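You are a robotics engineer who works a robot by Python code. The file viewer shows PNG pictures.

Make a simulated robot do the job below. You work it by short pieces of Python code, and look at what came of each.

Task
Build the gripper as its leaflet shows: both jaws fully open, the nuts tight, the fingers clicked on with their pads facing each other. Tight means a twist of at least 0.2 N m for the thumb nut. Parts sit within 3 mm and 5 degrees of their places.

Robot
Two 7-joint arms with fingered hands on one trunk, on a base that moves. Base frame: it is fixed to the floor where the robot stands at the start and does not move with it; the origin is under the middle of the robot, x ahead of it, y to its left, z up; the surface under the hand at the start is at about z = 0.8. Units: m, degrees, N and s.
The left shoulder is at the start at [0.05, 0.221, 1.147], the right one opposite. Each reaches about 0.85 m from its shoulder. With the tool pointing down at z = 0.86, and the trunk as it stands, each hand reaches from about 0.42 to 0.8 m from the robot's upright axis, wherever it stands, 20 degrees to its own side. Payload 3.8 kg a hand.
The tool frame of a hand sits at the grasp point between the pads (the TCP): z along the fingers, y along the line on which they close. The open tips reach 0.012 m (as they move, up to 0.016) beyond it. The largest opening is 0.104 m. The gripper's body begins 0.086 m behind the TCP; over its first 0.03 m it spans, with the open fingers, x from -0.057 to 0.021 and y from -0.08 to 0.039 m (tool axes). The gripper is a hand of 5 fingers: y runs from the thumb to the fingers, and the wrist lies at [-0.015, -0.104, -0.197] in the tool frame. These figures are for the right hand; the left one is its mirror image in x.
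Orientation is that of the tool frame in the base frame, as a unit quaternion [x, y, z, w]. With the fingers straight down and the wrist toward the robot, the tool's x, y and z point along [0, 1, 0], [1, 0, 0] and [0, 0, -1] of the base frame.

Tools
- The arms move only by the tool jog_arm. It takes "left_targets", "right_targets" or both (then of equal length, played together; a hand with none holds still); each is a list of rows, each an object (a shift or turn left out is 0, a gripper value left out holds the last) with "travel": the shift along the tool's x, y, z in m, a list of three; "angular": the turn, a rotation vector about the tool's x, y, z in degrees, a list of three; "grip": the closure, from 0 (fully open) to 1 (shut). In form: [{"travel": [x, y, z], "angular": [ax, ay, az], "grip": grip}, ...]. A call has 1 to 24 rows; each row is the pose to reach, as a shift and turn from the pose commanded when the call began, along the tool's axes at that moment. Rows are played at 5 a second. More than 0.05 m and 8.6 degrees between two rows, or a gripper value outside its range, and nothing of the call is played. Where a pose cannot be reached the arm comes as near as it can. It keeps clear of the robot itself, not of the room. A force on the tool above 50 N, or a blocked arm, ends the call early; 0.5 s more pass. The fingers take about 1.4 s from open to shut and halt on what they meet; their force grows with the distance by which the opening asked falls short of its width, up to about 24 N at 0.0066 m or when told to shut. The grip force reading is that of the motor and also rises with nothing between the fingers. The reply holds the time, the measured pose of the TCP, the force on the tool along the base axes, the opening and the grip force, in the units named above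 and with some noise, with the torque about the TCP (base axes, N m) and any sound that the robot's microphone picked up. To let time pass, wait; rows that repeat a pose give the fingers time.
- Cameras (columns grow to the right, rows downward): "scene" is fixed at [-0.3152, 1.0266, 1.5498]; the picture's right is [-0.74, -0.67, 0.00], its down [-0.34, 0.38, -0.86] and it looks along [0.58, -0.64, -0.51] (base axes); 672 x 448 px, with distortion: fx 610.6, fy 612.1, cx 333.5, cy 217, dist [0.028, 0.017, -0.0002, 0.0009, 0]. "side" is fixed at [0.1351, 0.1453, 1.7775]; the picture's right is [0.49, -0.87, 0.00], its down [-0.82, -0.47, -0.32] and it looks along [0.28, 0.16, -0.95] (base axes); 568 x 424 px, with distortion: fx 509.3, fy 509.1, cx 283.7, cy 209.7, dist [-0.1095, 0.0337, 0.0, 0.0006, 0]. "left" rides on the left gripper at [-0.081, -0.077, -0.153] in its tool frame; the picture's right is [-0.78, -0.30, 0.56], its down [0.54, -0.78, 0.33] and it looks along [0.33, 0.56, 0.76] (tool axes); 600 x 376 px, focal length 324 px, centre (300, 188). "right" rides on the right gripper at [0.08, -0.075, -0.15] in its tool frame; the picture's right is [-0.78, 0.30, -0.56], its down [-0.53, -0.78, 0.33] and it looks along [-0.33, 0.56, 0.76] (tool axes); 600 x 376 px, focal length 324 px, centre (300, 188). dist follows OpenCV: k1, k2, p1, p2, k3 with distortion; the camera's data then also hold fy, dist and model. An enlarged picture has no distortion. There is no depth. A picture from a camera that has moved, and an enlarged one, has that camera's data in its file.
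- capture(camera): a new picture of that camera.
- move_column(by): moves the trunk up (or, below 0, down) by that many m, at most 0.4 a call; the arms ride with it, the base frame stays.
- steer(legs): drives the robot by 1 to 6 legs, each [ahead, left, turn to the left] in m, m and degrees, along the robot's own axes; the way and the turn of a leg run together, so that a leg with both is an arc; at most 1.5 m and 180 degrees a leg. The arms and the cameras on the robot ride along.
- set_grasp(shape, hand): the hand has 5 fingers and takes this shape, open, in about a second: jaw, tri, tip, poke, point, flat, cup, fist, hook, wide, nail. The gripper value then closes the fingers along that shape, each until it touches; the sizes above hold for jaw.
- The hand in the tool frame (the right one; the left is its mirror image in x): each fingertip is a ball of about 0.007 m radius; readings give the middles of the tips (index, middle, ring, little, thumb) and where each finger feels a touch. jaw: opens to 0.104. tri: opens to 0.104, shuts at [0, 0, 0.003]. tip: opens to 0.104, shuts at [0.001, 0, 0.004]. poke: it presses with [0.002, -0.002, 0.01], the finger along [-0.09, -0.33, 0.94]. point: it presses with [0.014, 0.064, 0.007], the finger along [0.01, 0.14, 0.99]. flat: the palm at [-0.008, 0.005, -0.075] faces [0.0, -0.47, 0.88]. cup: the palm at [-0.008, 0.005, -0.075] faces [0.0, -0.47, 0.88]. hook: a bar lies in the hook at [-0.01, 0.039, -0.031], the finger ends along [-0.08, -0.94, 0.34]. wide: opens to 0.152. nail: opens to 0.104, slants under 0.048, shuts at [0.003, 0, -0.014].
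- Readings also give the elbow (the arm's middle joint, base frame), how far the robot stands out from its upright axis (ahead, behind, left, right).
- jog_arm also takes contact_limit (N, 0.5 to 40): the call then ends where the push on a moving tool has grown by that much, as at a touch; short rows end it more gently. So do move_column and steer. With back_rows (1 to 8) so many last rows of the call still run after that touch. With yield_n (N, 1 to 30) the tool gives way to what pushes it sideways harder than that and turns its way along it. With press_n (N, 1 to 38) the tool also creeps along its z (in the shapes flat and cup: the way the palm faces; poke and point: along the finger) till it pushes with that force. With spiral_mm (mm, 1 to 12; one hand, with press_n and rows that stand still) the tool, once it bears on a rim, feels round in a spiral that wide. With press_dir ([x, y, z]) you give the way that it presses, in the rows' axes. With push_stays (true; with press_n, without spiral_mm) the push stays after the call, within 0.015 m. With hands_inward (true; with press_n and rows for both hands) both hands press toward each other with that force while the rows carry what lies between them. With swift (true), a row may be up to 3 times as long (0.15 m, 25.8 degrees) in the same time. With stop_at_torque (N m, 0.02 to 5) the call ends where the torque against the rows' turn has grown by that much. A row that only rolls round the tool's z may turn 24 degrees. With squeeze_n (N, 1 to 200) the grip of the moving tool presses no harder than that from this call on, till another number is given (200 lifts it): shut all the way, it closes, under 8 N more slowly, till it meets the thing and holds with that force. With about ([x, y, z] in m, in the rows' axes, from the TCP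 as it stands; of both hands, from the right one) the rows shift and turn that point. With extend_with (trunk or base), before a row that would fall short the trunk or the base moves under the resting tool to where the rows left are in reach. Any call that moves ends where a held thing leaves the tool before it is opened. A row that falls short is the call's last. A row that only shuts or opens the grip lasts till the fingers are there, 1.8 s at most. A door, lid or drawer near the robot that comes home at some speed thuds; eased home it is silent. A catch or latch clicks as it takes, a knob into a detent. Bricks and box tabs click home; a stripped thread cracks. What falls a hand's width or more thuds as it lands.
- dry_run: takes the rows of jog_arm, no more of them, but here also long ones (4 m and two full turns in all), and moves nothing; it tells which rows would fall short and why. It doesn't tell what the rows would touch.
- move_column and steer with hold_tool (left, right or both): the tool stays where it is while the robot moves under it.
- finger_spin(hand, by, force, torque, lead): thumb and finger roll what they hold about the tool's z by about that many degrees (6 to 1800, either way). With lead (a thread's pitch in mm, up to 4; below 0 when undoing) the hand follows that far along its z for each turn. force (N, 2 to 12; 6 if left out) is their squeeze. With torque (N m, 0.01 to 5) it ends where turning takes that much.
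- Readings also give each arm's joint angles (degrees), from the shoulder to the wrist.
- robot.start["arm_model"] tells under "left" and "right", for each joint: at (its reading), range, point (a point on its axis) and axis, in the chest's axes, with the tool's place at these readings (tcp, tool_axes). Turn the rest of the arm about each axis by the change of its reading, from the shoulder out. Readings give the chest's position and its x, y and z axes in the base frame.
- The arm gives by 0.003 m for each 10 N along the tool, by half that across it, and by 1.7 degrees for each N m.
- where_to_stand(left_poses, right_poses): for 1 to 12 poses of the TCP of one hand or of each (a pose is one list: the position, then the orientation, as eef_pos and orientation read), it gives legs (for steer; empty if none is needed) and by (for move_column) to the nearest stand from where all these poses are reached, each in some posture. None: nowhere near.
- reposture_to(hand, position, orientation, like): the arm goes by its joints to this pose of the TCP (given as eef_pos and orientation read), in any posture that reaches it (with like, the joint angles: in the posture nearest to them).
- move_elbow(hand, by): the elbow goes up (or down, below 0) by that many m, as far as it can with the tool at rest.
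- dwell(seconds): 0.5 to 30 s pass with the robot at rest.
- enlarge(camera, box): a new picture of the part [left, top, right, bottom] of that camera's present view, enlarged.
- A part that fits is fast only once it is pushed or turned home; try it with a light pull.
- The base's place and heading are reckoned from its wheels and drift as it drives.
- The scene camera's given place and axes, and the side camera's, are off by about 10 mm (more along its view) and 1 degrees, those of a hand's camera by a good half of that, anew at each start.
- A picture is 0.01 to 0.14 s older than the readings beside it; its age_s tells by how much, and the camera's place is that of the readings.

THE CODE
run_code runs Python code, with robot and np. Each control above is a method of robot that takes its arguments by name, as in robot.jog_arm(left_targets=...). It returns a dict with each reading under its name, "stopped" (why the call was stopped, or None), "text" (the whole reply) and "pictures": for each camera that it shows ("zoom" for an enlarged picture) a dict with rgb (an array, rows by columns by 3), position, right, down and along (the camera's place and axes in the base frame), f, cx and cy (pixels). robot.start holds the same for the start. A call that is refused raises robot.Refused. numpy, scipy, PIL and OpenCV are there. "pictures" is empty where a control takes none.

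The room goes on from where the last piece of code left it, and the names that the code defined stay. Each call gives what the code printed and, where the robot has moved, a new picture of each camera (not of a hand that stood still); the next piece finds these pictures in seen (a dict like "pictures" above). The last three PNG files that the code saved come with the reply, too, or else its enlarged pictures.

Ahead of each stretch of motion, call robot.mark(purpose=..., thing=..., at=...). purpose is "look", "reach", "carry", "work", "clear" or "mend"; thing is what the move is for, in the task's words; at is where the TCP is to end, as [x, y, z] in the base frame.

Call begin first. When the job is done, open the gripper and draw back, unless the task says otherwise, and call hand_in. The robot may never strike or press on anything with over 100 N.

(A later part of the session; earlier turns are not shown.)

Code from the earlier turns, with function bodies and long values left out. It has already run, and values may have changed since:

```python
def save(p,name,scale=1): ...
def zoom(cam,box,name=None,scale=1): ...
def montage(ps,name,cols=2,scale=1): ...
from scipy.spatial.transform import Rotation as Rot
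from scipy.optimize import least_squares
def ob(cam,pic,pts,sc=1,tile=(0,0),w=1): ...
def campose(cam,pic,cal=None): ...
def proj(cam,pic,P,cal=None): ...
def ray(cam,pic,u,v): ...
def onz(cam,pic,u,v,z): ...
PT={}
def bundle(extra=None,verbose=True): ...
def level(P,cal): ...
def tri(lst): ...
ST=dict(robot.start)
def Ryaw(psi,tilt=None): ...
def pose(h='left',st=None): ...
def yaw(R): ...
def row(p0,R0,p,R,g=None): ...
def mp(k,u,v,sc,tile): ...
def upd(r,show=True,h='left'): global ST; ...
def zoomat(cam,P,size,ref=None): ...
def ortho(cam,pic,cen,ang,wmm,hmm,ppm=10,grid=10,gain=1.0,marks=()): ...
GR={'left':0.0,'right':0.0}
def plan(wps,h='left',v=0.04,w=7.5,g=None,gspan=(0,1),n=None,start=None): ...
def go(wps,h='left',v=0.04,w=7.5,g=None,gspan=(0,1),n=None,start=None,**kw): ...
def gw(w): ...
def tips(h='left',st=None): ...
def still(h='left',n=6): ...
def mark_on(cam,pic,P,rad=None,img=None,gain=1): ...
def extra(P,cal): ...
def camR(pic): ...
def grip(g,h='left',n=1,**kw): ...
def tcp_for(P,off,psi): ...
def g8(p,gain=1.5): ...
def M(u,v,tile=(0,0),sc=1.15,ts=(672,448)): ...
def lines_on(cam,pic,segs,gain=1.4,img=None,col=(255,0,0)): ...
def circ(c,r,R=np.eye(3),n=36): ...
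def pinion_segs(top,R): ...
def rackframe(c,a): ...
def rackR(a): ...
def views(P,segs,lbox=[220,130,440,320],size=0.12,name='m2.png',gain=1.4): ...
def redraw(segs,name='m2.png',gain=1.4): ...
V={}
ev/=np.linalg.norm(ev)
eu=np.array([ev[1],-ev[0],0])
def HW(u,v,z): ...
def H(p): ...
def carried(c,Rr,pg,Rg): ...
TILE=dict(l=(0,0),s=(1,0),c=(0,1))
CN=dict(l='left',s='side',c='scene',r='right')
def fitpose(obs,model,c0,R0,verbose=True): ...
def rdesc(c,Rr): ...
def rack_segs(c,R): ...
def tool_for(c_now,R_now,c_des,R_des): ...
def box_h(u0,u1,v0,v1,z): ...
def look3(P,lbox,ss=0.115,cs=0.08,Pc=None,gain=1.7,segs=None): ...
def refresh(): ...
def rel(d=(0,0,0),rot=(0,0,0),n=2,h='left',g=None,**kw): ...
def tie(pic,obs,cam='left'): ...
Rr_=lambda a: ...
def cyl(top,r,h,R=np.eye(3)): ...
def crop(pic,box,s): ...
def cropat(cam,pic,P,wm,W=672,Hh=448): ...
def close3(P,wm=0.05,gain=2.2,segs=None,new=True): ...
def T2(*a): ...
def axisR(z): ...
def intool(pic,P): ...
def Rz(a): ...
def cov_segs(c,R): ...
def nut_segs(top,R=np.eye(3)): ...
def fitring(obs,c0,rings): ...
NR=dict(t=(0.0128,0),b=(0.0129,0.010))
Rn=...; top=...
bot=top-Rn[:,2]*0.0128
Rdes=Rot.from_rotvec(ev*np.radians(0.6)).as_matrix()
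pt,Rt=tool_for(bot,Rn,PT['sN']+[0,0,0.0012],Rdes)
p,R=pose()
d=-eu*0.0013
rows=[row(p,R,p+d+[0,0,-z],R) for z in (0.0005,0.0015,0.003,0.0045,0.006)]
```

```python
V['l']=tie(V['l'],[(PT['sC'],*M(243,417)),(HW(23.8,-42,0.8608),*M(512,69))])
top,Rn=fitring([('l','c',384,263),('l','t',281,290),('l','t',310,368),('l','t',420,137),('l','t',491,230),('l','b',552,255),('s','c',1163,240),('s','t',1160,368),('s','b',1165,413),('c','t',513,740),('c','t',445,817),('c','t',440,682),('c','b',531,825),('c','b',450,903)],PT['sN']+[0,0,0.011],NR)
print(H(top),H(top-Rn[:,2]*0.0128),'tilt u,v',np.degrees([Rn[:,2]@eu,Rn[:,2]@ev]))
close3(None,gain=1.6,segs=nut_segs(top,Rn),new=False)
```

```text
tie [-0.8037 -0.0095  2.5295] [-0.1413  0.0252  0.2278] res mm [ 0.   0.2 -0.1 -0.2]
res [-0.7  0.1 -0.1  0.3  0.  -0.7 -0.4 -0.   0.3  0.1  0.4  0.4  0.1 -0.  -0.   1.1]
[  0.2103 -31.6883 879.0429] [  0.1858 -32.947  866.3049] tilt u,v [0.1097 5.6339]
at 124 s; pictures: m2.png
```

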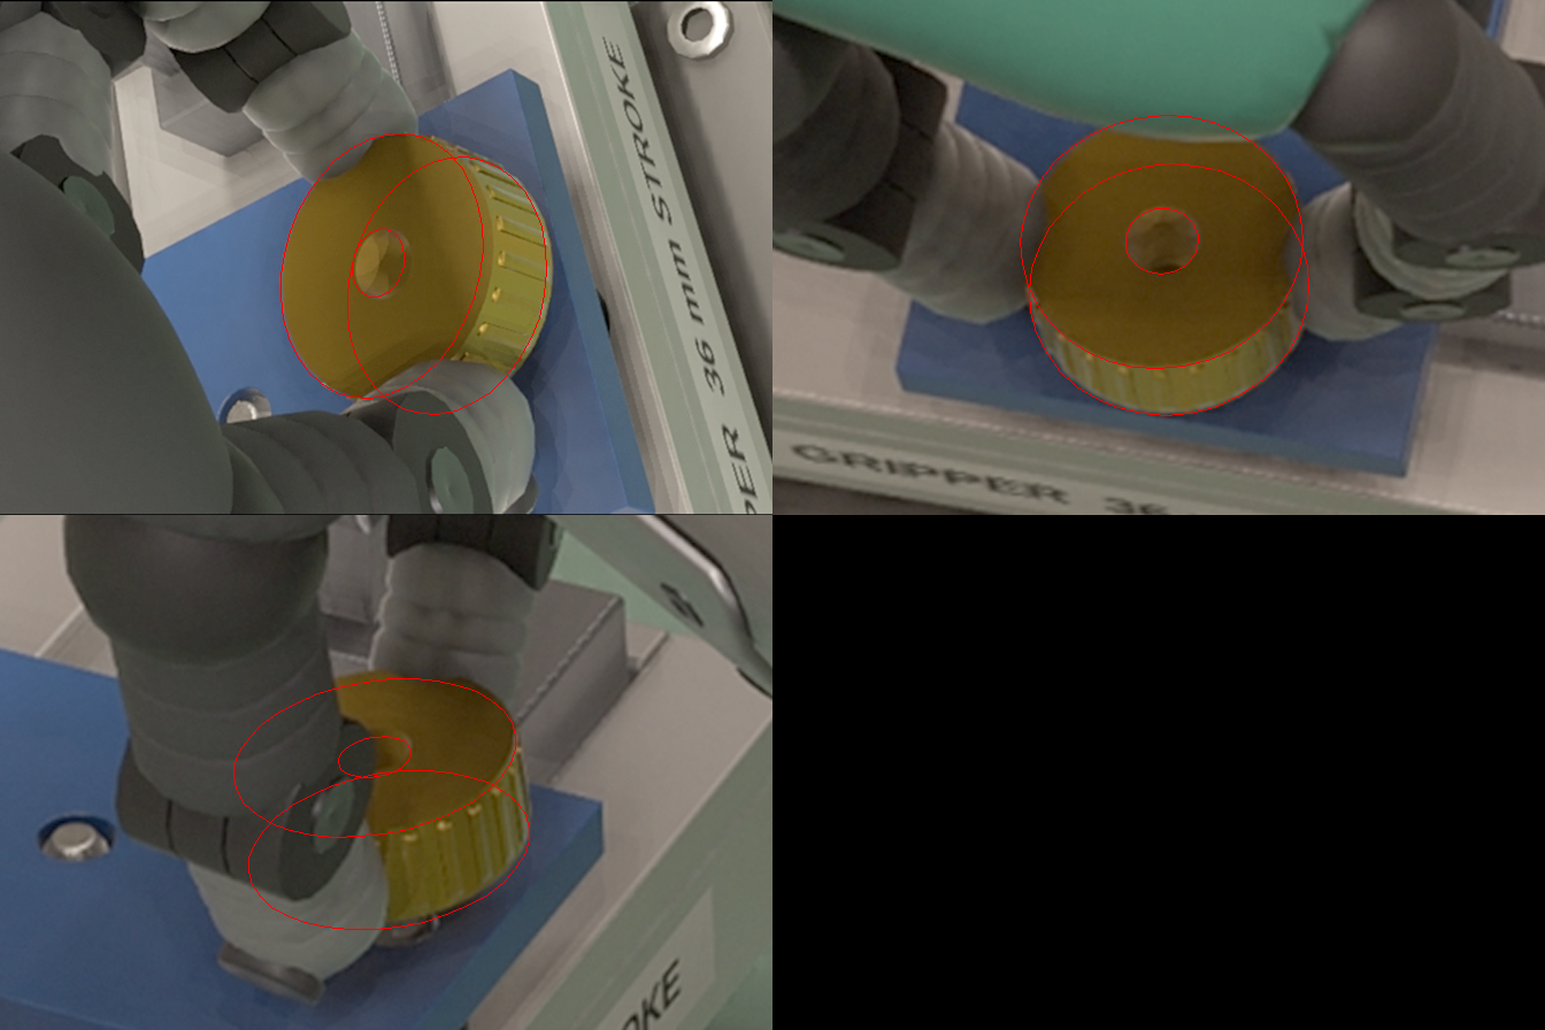

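```python
p,R=pose();d=-ev*0.0008
r=upd(robot.jog_arm(left_targets=[row(p,R,p+d,R)]*4,press_n=3))
close3(PT['sN']+[0,0,0.008],0.07,gain=1.6,segs=nut_segs(PT['sN']+[0,0,0.0095])+[circ(PT['sC'],0.002)])
```

```text
t 125.4 stop: None | p [0.3844 0.3943 0.8763] yaw -65.9 tilt [ 0.0201 -0.0366] | F [-0.1, 1.6, 3.2] T [0.02, 0.01, 0.03] | w 0.0222 g 8.1
   > left_touch: [[0.0003, 0.0123, 0.003], -, -, -, [0.0015, -0.0131, 0.003]]
   > left joints allow a turn about the tool's z of: [130.0, -150.0]
at 125 s; pictures: scene, side, m2.png
```

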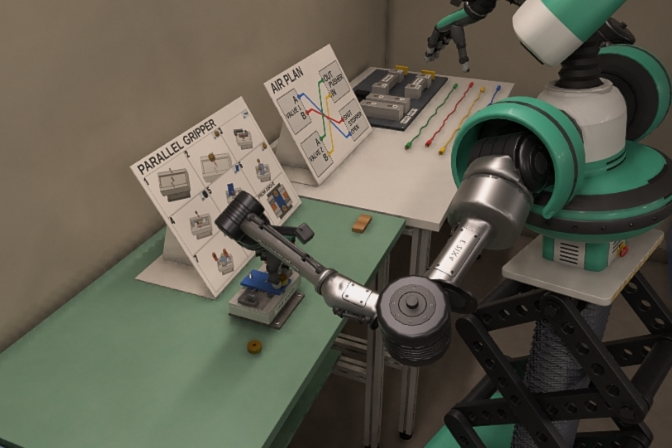

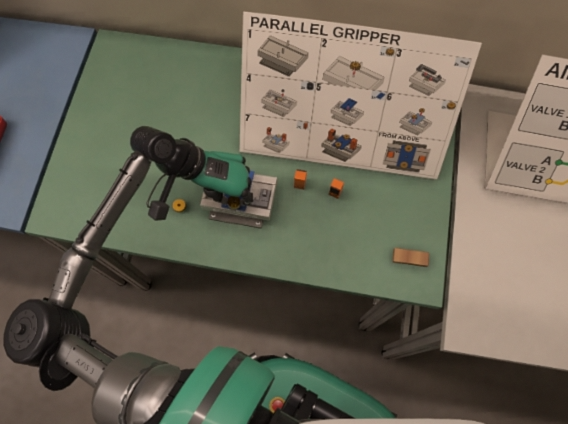

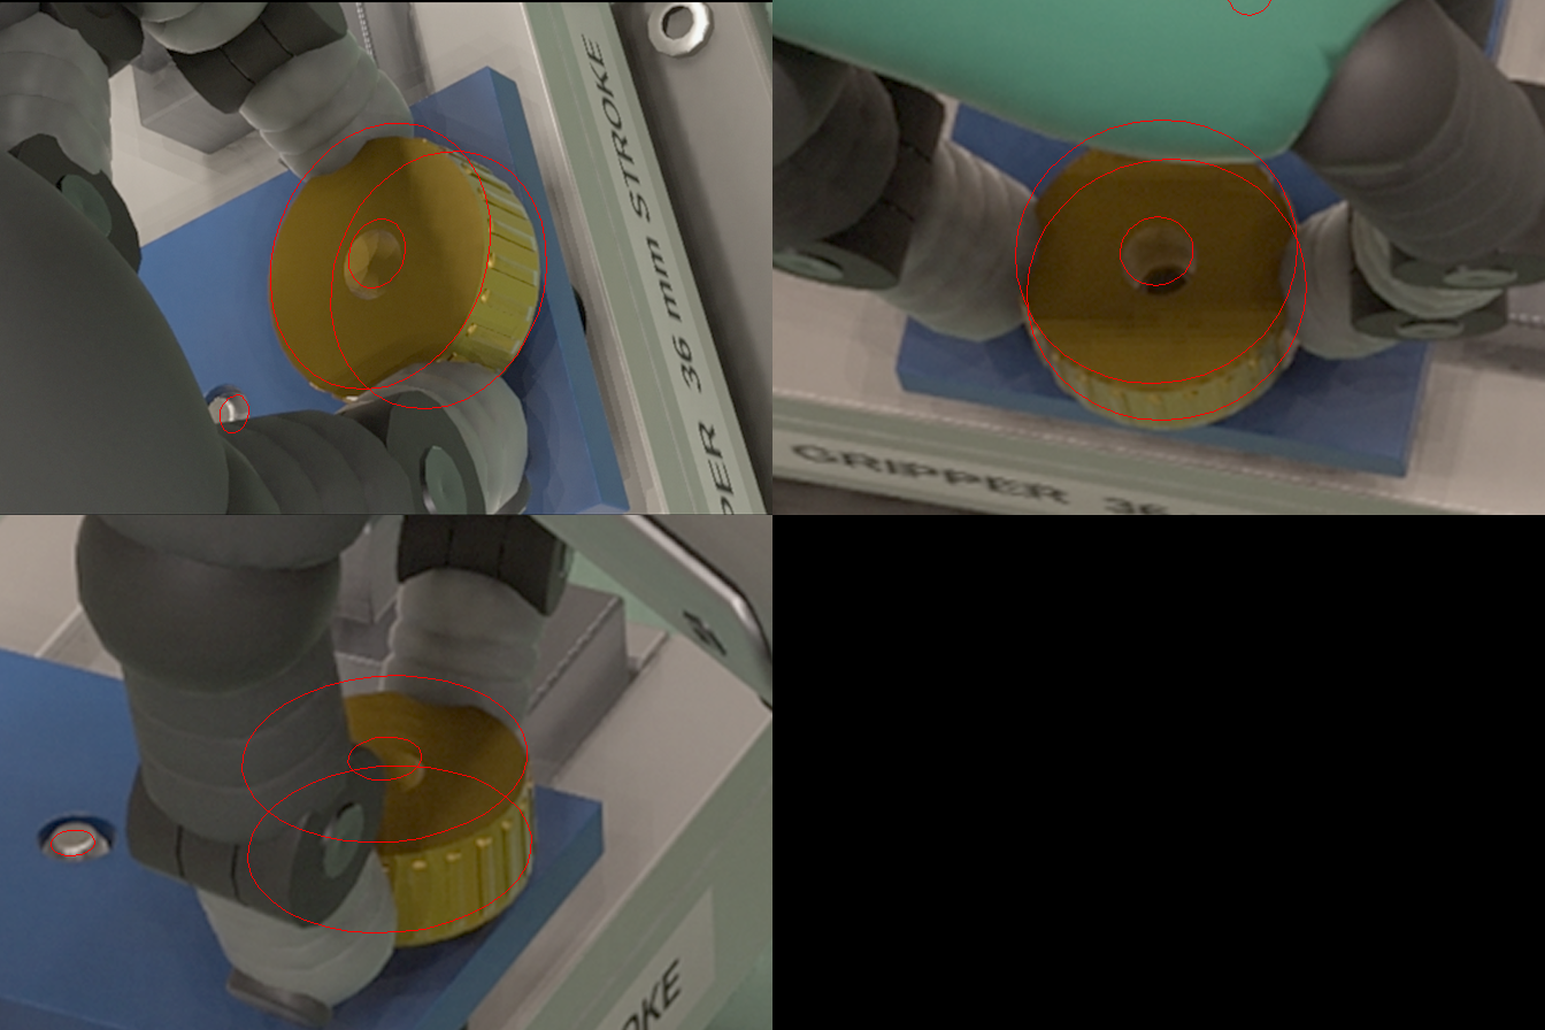

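```python
import inspect
close3(np.array([0.3827,0.3961,0.872]),wm=0.06)
```

```text
at 125 s; pictures: m2.png
```

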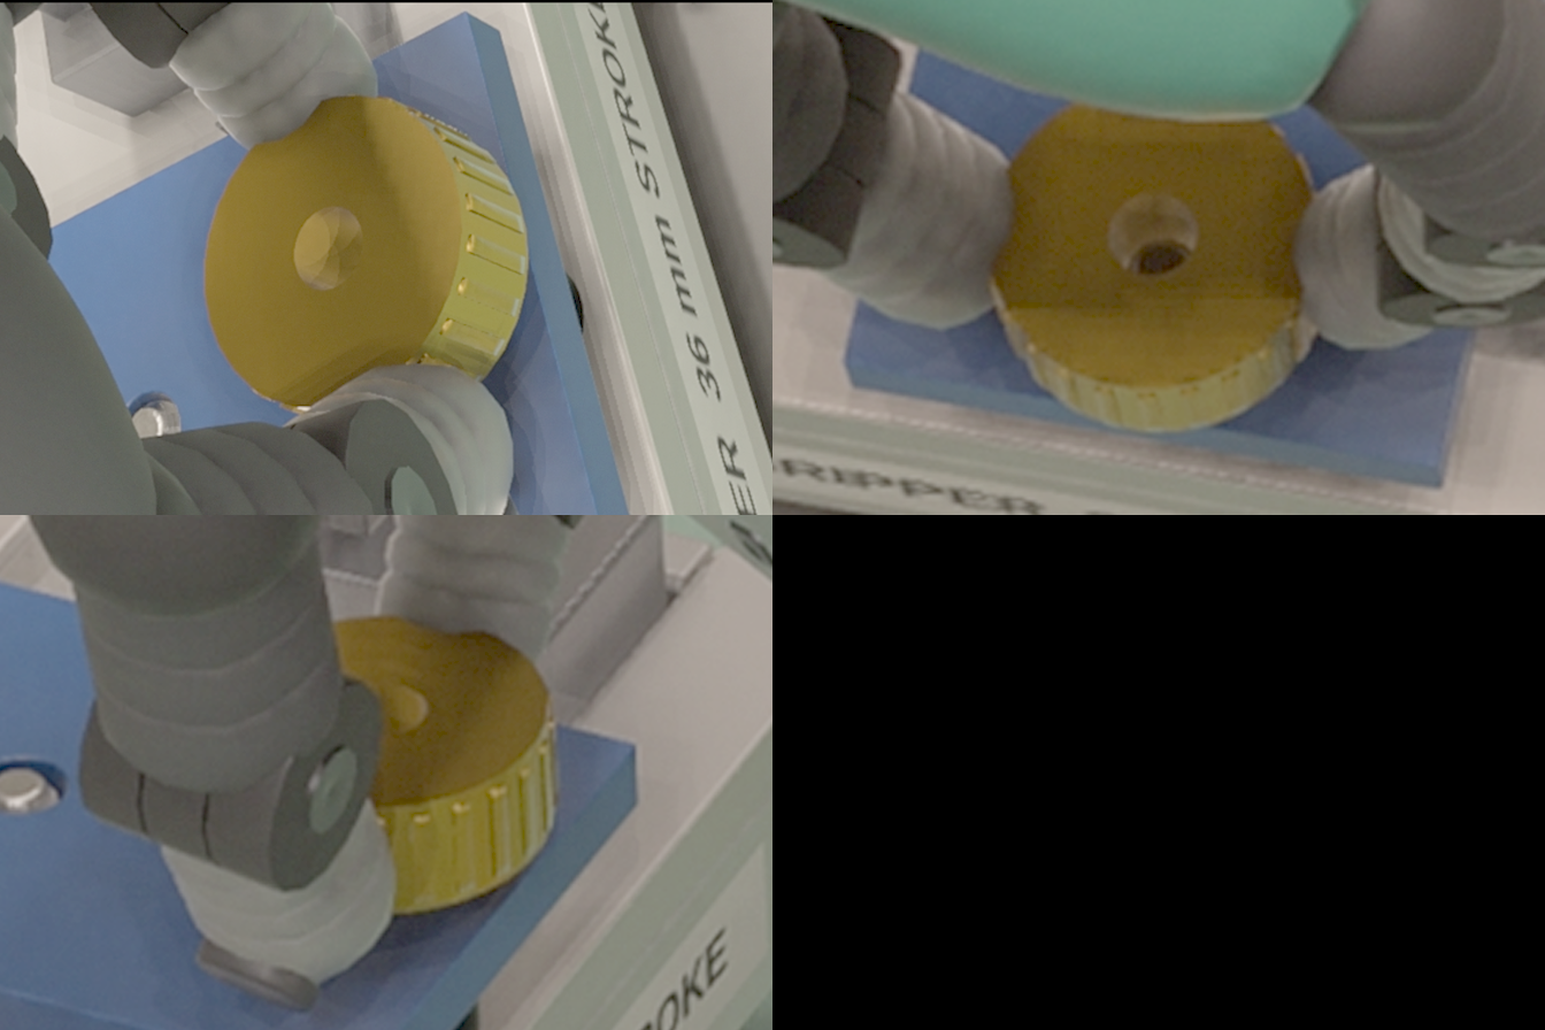

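```python
robot.mark(purpose='work',thing='first thumb nut',at=[0.3844,0.3943,0.872])
r=robot.finger_spin(hand='left',by=720,lead=1.0,torque=0.25,force=6)
print(r['text']);upd(r)
close3(np.array([0.3827,0.3961,0.872]),wm=0.06)
```

```text
time_s: 167.2
left_eef_pos: [0.3837, 0.3947, 0.8732]
left_orientation: [0.978, 0.209, 0.005, 0.02]
left_wrist_force: [0.3, 0.3, -0.1]
left_torque: [-0.02, -0.01, -0.02]
left_width: 0.0309
left_grip_force: 0.0
left_shape: tip
left_fingertips: [[-0.0016, 0.0223, 0.0042], [0.0079, -0.0028, -0.0512], [0.0257, -0.0061, -0.059], [0.0366, -0.0065, -0.0648], [-0.0003, -0.0228, 0.0032]]
left_joint angles: [-16.1, 63.2, 29.1, 106.1, 102.2, -80.7, -63.9]
left_elbow: [0.0246, 0.49, 1.0273]
right_eef_pos: [0.46, -0.2504, 1.1275]
right_orientation: [0.765, 0.644, 0.001, -0.001]
right_wrist_force: [0.1, -0.5, -0.7]
right_torque: [0.01, -0.01, 0.05]
right_width: 0.1036
right_grip_force: 0.0
right_shape: jaw
right_fingertips: [[0.0055, 0.0577, 0.0029], [-0.0107, 0.0598, 0.004], [-0.0283, 0.0593, 0.0001], [-0.0428, 0.0563, -0.0191], [0.0002, -0.0593, 0.0019]]
right_joint angles: [104.5, 68.6, -63.9, 122.2, -103.9, 98.1, -121.7]
right_elbow: [0.1783, -0.4826, 1.1736]
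trunk travel left (down, up): [-0.226, 0.23]
robot x, y, heading: [0.0019, -0.0009, 0.1]
stands out: [0.535, 0.316, 0.556, 0.556]
chest position: [0.0105, 0.0003, 1.1526]
chest axes: [[0.9901, 0.0, -0.1403], [0.0, 1.0, -0.0001], [0.1403, 0.0, 0.9901]]
fingers rolled: 721.0
strokes: 21
t 167.2 stop: None | p [0.3837 0.3947 0.8732] yaw -65.9 tilt [ 0.0181 -0.037 ] | F [0.3, 0.3, -0.1] T [-0.02, -0.01, -0.02] | w 0.0309 g 0.0
   > fingers rolled: 721.0
   > strokes: 21
at 167 s; pictures: scene, left, side, m2.png
```

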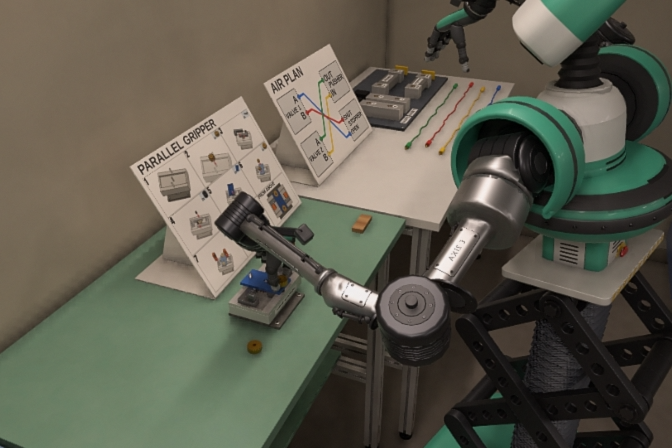

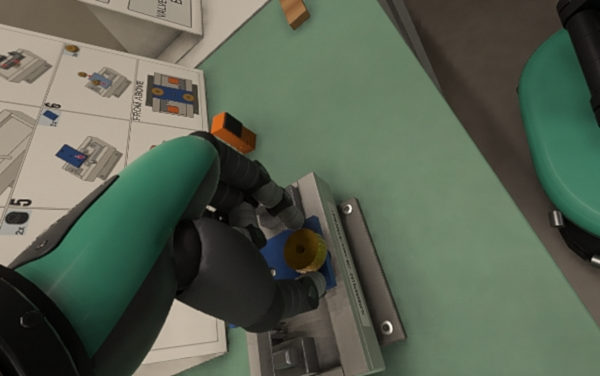

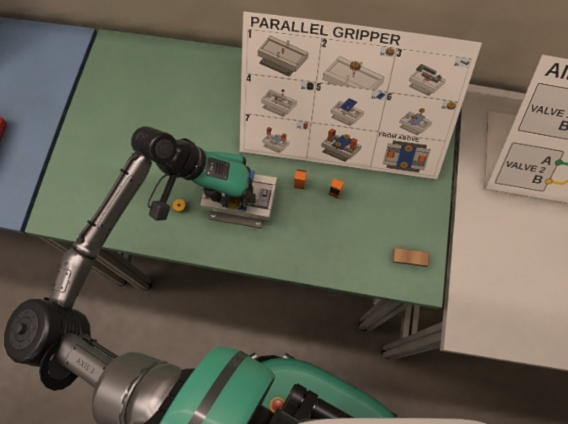

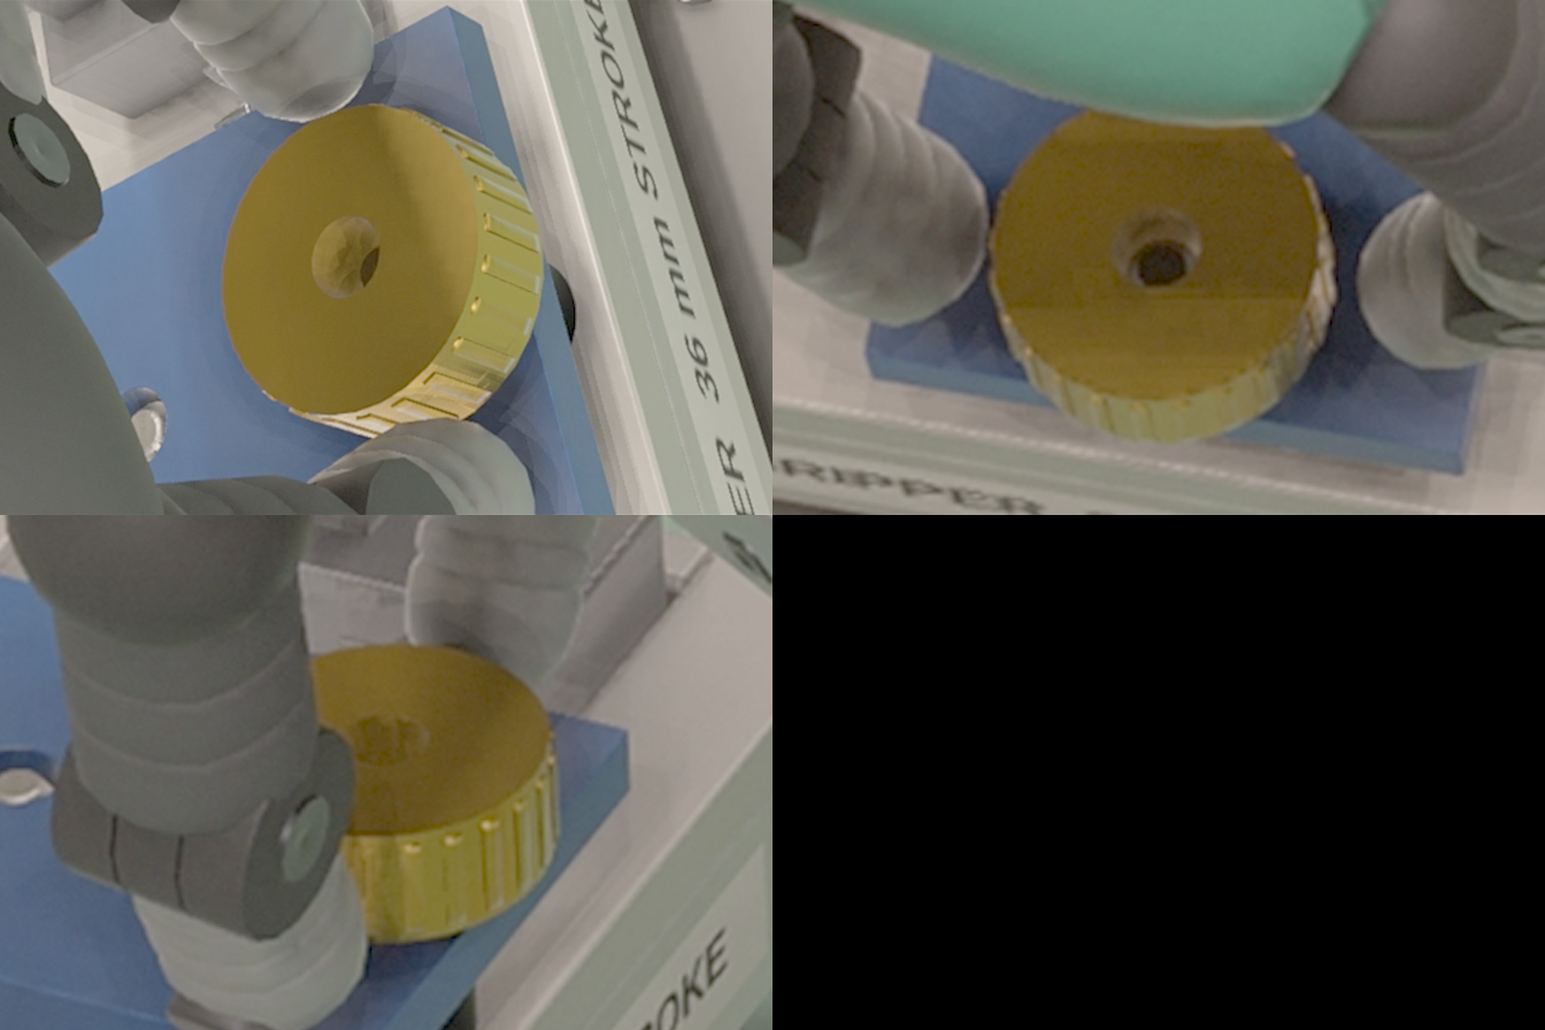

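```python
print(NR)
c,Rn=fitring([('s','c',1157,247),('c','c',390,738),('s','t',992,250),('s','t',1322,250),('s','t',1160,399),('c','t',400,645),('c','t',552,740),('c','t',400,835),('c','b',420,942),('s','b',1160,441)],np.array([0.3827,0.3961,0.876]),NR)
print(c,H(c),np.degrees(Rn[:2,2]))
```

```text
{'t': (0.0128, 0), 'b': (0.0129, 0.01)}
res [ 0.  -0.1 -0.3  0.1  0.  -0.   0.3  0.1  0.2 -0.  -0.1  0.2]
[0.3826 0.3959 0.8752] [  0.105  -33.0434 875.177 ] [-0.8139 -1.9413]
at 167 s; pictures: none, as the robot has not moved
```

```python
r=robot.finger_spin(hand='left',by=900,lead=1.0,torque=0.26,force=6)
upd(r); print([l for l in r['text'].split('\n') if not l.startswith(('right','left_j','left_e','chest','stands','trunk','robot'))])
close3(np.array([0.3827,0.3961,0.872]),wm=0.06)
```

```text
t 233.1 stop: the grip shut on nothing | p [0.3811 0.3864 0.8844] yaw 154.2 tilt [ 0.0176 -0.0244] | F [-1.2, -2.4, 1.0] T [-0.02, 0.02, 0.04] | w 0.0063 g 20.0
   > left_touch: [[-0.0025, 0.0125, 0.0107], -, -, -, [-0.0028, -0.008, 0.0113]]
   > fingers rolled: 379.0
   > strokes: 14
   > stopped: the grip shut on nothing
['time_s: 233.1', 'left_orientation: [-0.531, 0.847, -0.015, 0.001]', 'left_wrist_force: [-1.2, -2.4, 1.0]', 'left_mean force: [-0.7, -2.11, 1.63]', 'left_torque: [-0.02, 0.02, 0.04]', 'left_width: 0.0063', 'left_grip_force: 20.0', 'left_shape: tip', 'left_fingertips: [[-0.0015, 0.0106, 0.0024], [0.0079, -0.0024, -0.0584], [0.0246, -0.0051, -0.0653], [0.0374, -0.0058, -0.07], [0.0, -0.0051, 0.002]]', 'left_touch: [[-0.0025, 0.0125, 0.0107], -, -, -, [-0.0028, -0.008, 0.0113]]', 'fingers rolled: 379.0', 'strokes: 14', 'stopped: the grip shut on nothing']
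at 233 s; pictures: scene, left, side, m2.png
```

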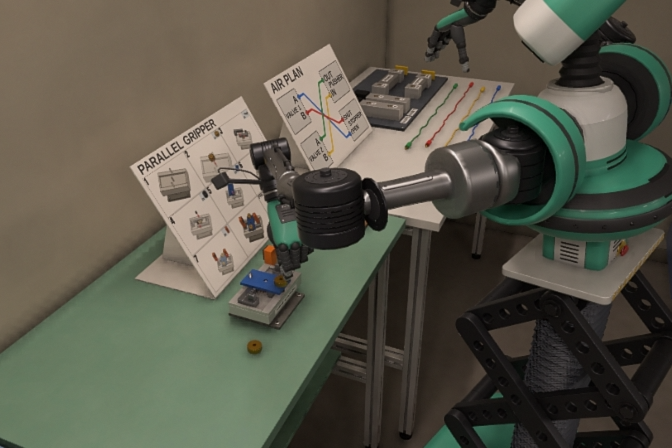

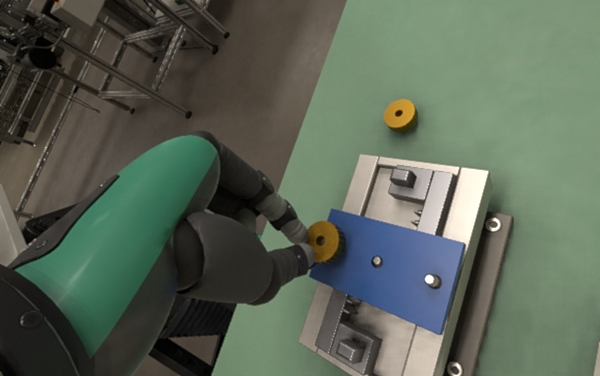

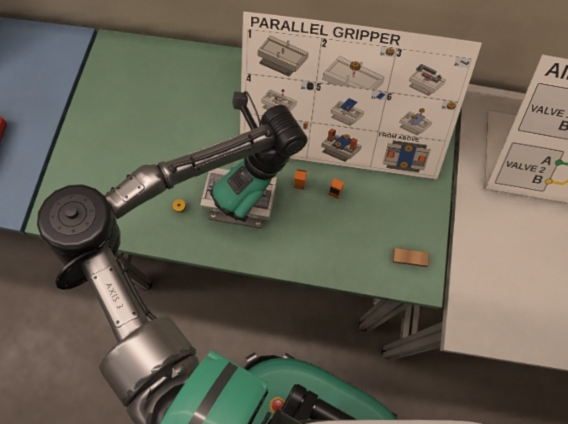

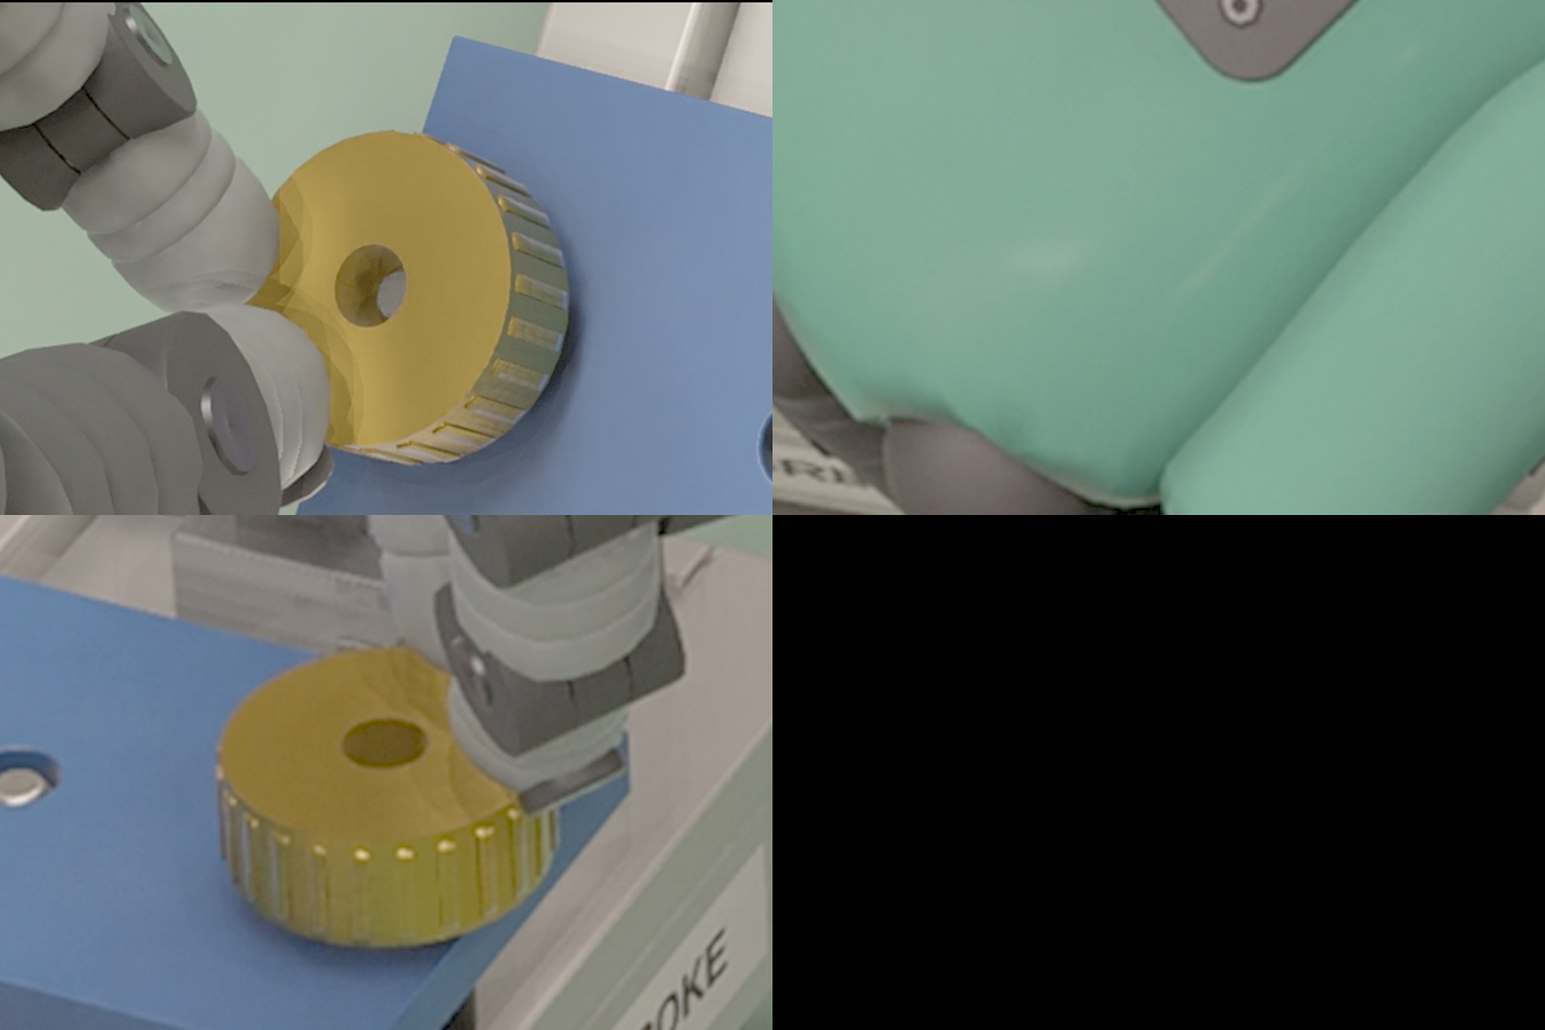

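```python
print(ST['text'])
GR['left']=1
for (u,v) in [(385,743),(390,738)]:
    uv=np.array(M(u,v,TILE['c']))
    zs=np.linspace(0.870,0.880,101);d=[np.linalg.norm(proj('scene',V['c'],np.array([0.3826,0.3959,z]))-uv) for z in zs]
    print(zs[np.argmin(d)],min(d))
P=np.array([0.3827,0.3961,0.866])
a=zoomat('scene',P,0.05);b=zoomat('left',P,0.05)
c_=zoomat('scene',HW(0,0,0.85),0.2);d_=zoomat('left',HW(0,0,0.85),0.2)
montage([g8(a,2.0),g8(b,2.0),g8(c_,1.5),g8(d_,1.5)],'m2.png',2,1.15)
```

```text
time_s: 233.1
left_eef_pos: [0.3811, 0.3864, 0.8844]
left_orientation: [-0.531, 0.847, -0.015, 0.001]
left_wrist_force: [-1.2, -2.4, 1.0]
left_mean force: [-0.7, -2.11, 1.63]
left_torque: [-0.02, 0.02, 0.04]
left_width: 0.0063
left_grip_force: 20.0
left_shape: tip
left_fingertips: [[-0.0015, 0.0106, 0.0024], [0.0079, -0.0024, -0.0584], [0.0246, -0.0051, -0.0653], [0.0374, -0.0058, -0.07], [0.0, -0.0051, 0.002]]
left_touch: [[-0.0025, 0.0125, 0.0107], -, -, -, [-0.0028, -0.008, 0.0113]]
left_joint angles: [95.0, 69.7, -97.1, 102.9, 92.5, -115.6, -171.8]
left_elbow: [0.1743, 0.4839, 1.14]
right_eef_pos: [0.4601, -0.2507, 1.1273]
right_orientation: [0.765, 0.644, 0.001, -0.001]
right_wrist_force: [-0.3, 0.5, 0.5]
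right_mean force: [-0.04, -0.01, 0.2]
right_torque: [-0.02, 0.02, -0.01]
right_width: 0.1036
right_grip_force: 0.0
right_shape: jaw
right_fingertips: [[0.0055, 0.0577, 0.0029], [-0.0107, 0.0598, 0.004], [-0.0283, 0.0593, 0.0001], [-0.0428, 0.0563, -0.0191], [0.0002, -0.0593, 0.0019]]
right_joint angles: [104.2, 68.7, -64.1, 122.3, -104.2, 97.8, -121.6]
right_elbow: [0.1779, -0.4836, 1.177]
trunk travel left (down, up): [-0.226, 0.23]
robot x, y, heading: [0.0019, -0.0009, 0.1]
stands out: [0.535, 0.316, 0.552, 0.556]
chest position: [0.0097, -0.0013, 1.1544]
chest axes: [[0.9905, 0.0, -0.1378], [0.0001, 1.0, 0.0003], [0.1378, -0.0003, 0.9905]]
fingers rolled: 379.0
strokes: 14
stopped: the grip shut on nothing
0.8748 2.2639498384033763
0.8752 2.331785625815762
at 233 s; pictures: m2.png
```

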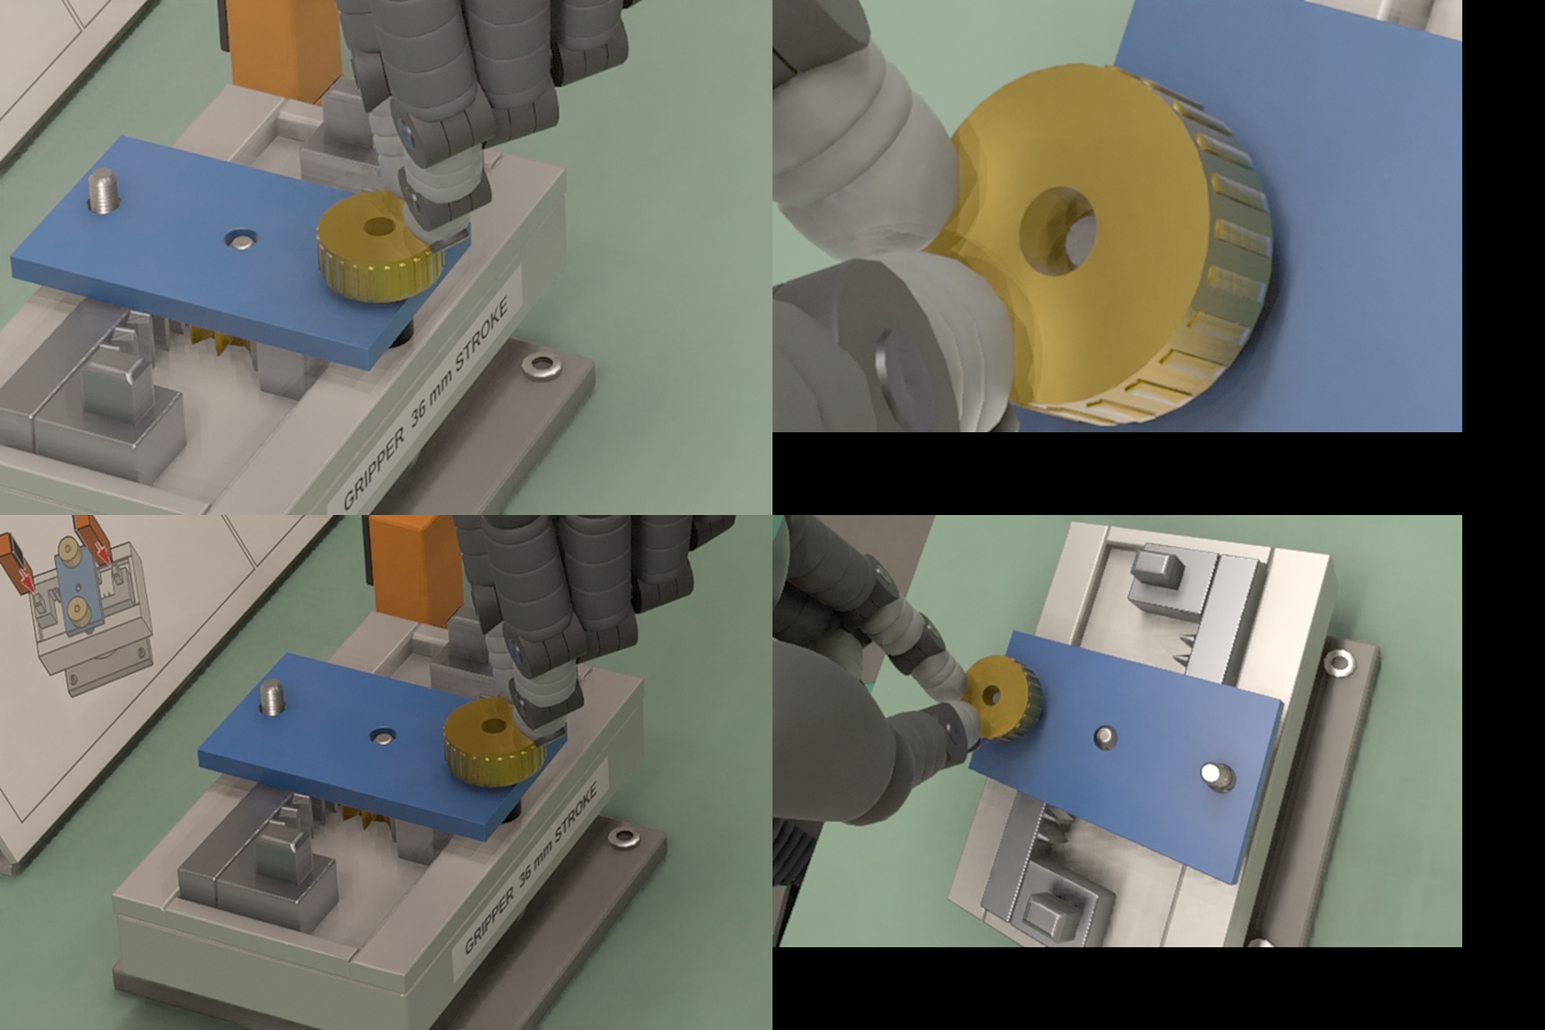

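```python
P=np.array([0.3386,0.5068,0.808])
close3(P,wm=0.05,gain=2.0,segs=nut_segs(np.array([0.3386,0.5068,0.8143]),np.eye(3)))
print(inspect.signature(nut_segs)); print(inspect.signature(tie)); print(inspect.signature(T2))
```

```text
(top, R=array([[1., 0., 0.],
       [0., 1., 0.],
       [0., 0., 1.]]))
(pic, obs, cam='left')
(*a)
at 233 s; pictures: m2.png
```

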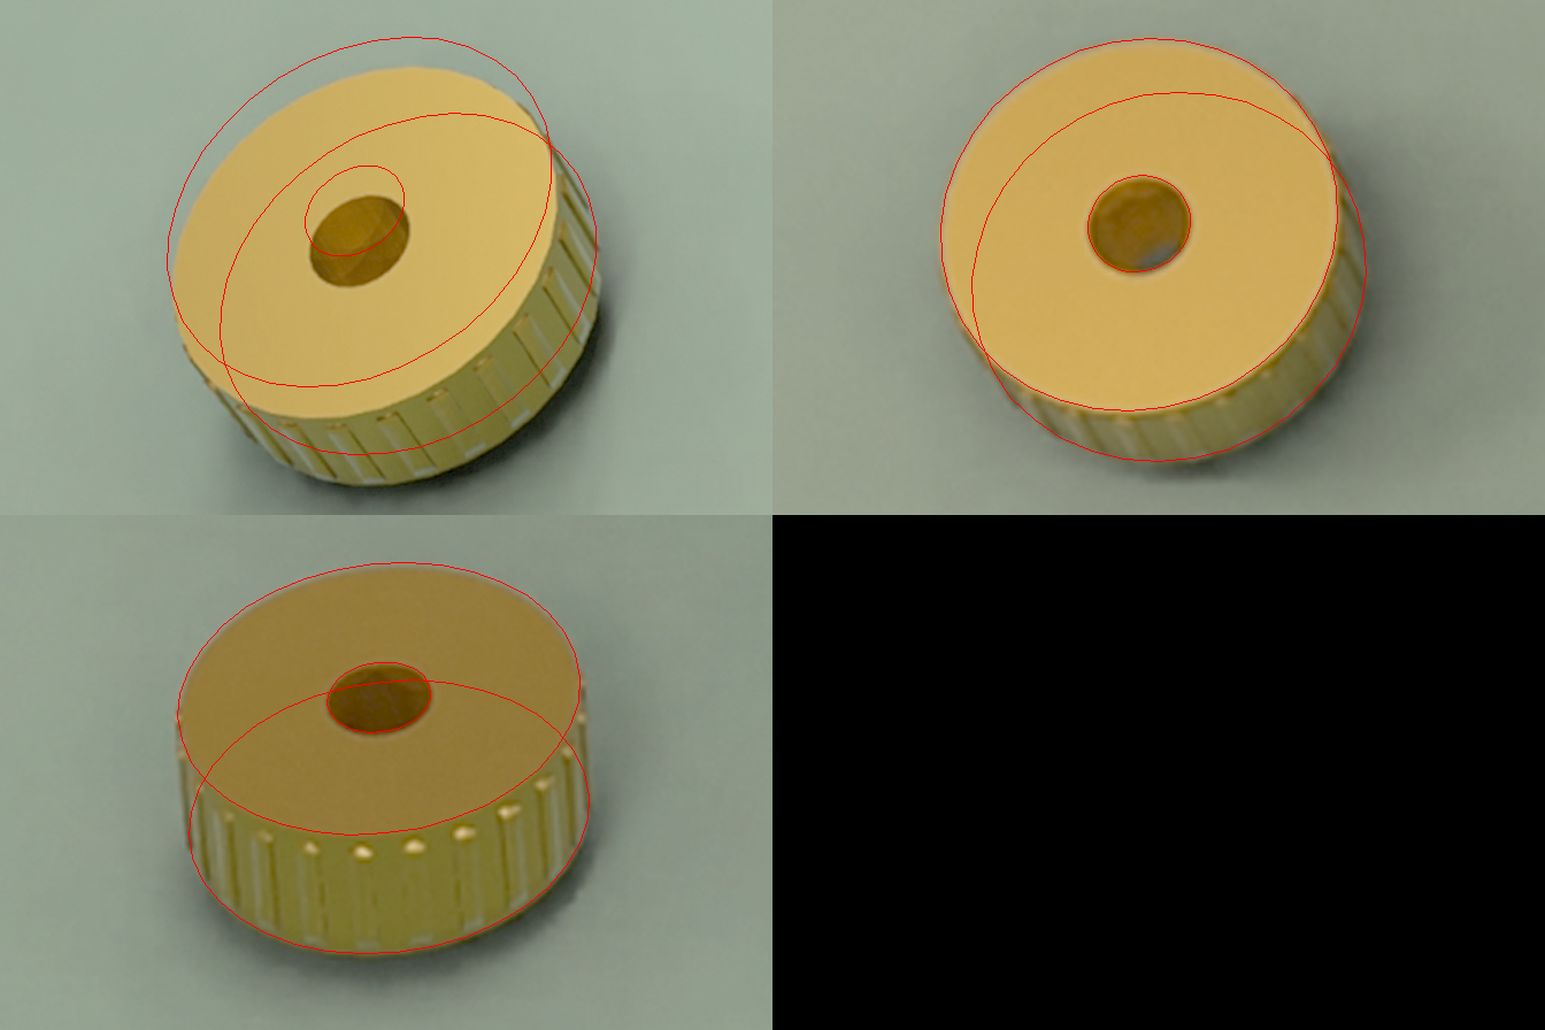

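```python
robot.mark(purpose='mend',thing='first thumb nut',at=[0.3835,0.3948,0.8895])
rel((0,0,0.012),n=2)
r=robot.set_grasp(shape='tri',hand='left');upd(r);GR['left']=0
print(ST['left_fingertips'])
p,R=pose()
wps=[(np.array([0.3822,0.390,0.898]),-135),(np.array([0.3835,0.3948,0.8895]),-58)]
rows=plan(wps,g=gw(0.044),gspan=(0.1,0.8),w=7.2)
print(len(rows),np.round(rows[-1]['angular'],1))
d=robot.dry_run(left_targets=rows);print(d['text'])
```

```text
t 234.1 stop: stopped in row 2 (left hand): the held thing left the tool; the commanded pose is now the measured one | p [0.3806 0.3862 0.893 ] yaw 154.2 tilt [ 0.0193 -0.0233] | F [-0.8, 0.4, 0.1] T [-0.01, 0.04, 0.02] | w 0.0066 g 9.7
   > left joints allow a turn about the tool's z of: [0.0, -330.0]
   > stopped in row 2 (left hand): the held thing left the tool; the commanded pose is now the measured one
t 235.3 stop: None | p [0.3805 0.3861 0.893 ] yaw 154.2 tilt [ 0.0193 -0.0233] | F [0.2, -0.3, 0.8] T [0.01, 0.02, -0.02] | w 0.0946 g 0.2
[[-0.008, 0.0567, 0.0039], [0.0083, 0.0537, 0.0043], [0.0251, -0.0071, -0.0567], [0.0369, -0.0093, -0.062], [0.0002, -0.0561, 0.0019]]
23 [   0.3   -2.3 -147.8]
every row is in reach
left fingertips at the last pose, as now bent (base frame): [[0.406, 0.341, 0.888], [0.422, 0.35, 0.887], [0.4, 0.414, 0.947], [0.409, 0.421, 0.953], [0.352, 0.445, 0.889]]
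at 236 s; pictures: scene, left, side
```

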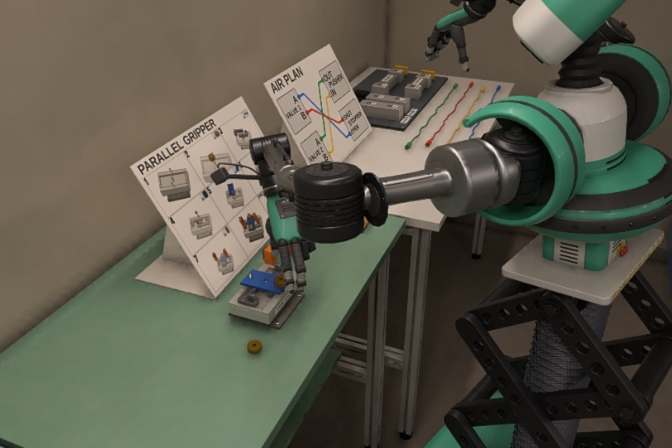

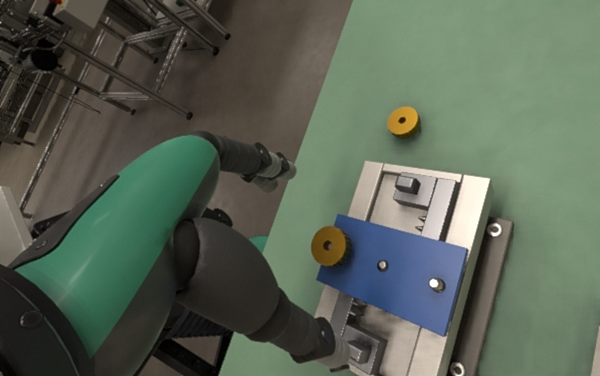

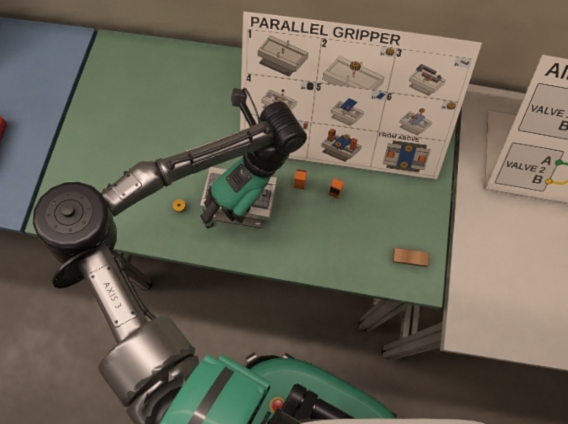

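```python
go(wps,g=gw(0.044),gspan=(0.1,0.8),w=7.2)
print(ST['left_fingertips'],ST['left_joint angles'],ST['left_elbow'])
NT=np.array([0.3826,0.3959,0.8748])
views(np.array([0.3827,0.3961,0.875]),nut_segs(NT),lbox=[220,150,440,340],size=0.08)
```

```text
t 243.0 stop: None | p [0.3825 0.3935 0.8916] yaw -57.7 tilt [ 0.003  -0.0033] | F [0.6, 0.3, 0.5] T [-0.01, -0.01, -0.02] | w 0.0445 g 0.1
   > left joints allow a turn about the tool's z of: [140.0, -190.0]
[[-0.0088, 0.0283, 0.0039], [0.0084, 0.0293, 0.004], [0.0251, -0.0074, -0.0548], [0.037, -0.0079, -0.0618], [0.0001, -0.0302, 0.0026]] [94.7, 102.7, -96.5, 111.4, 119.3, -58.4, -60.7] [0.0137, 0.5123, 1.145]
at 243 s; pictures: scene, left, side, m2.png
```

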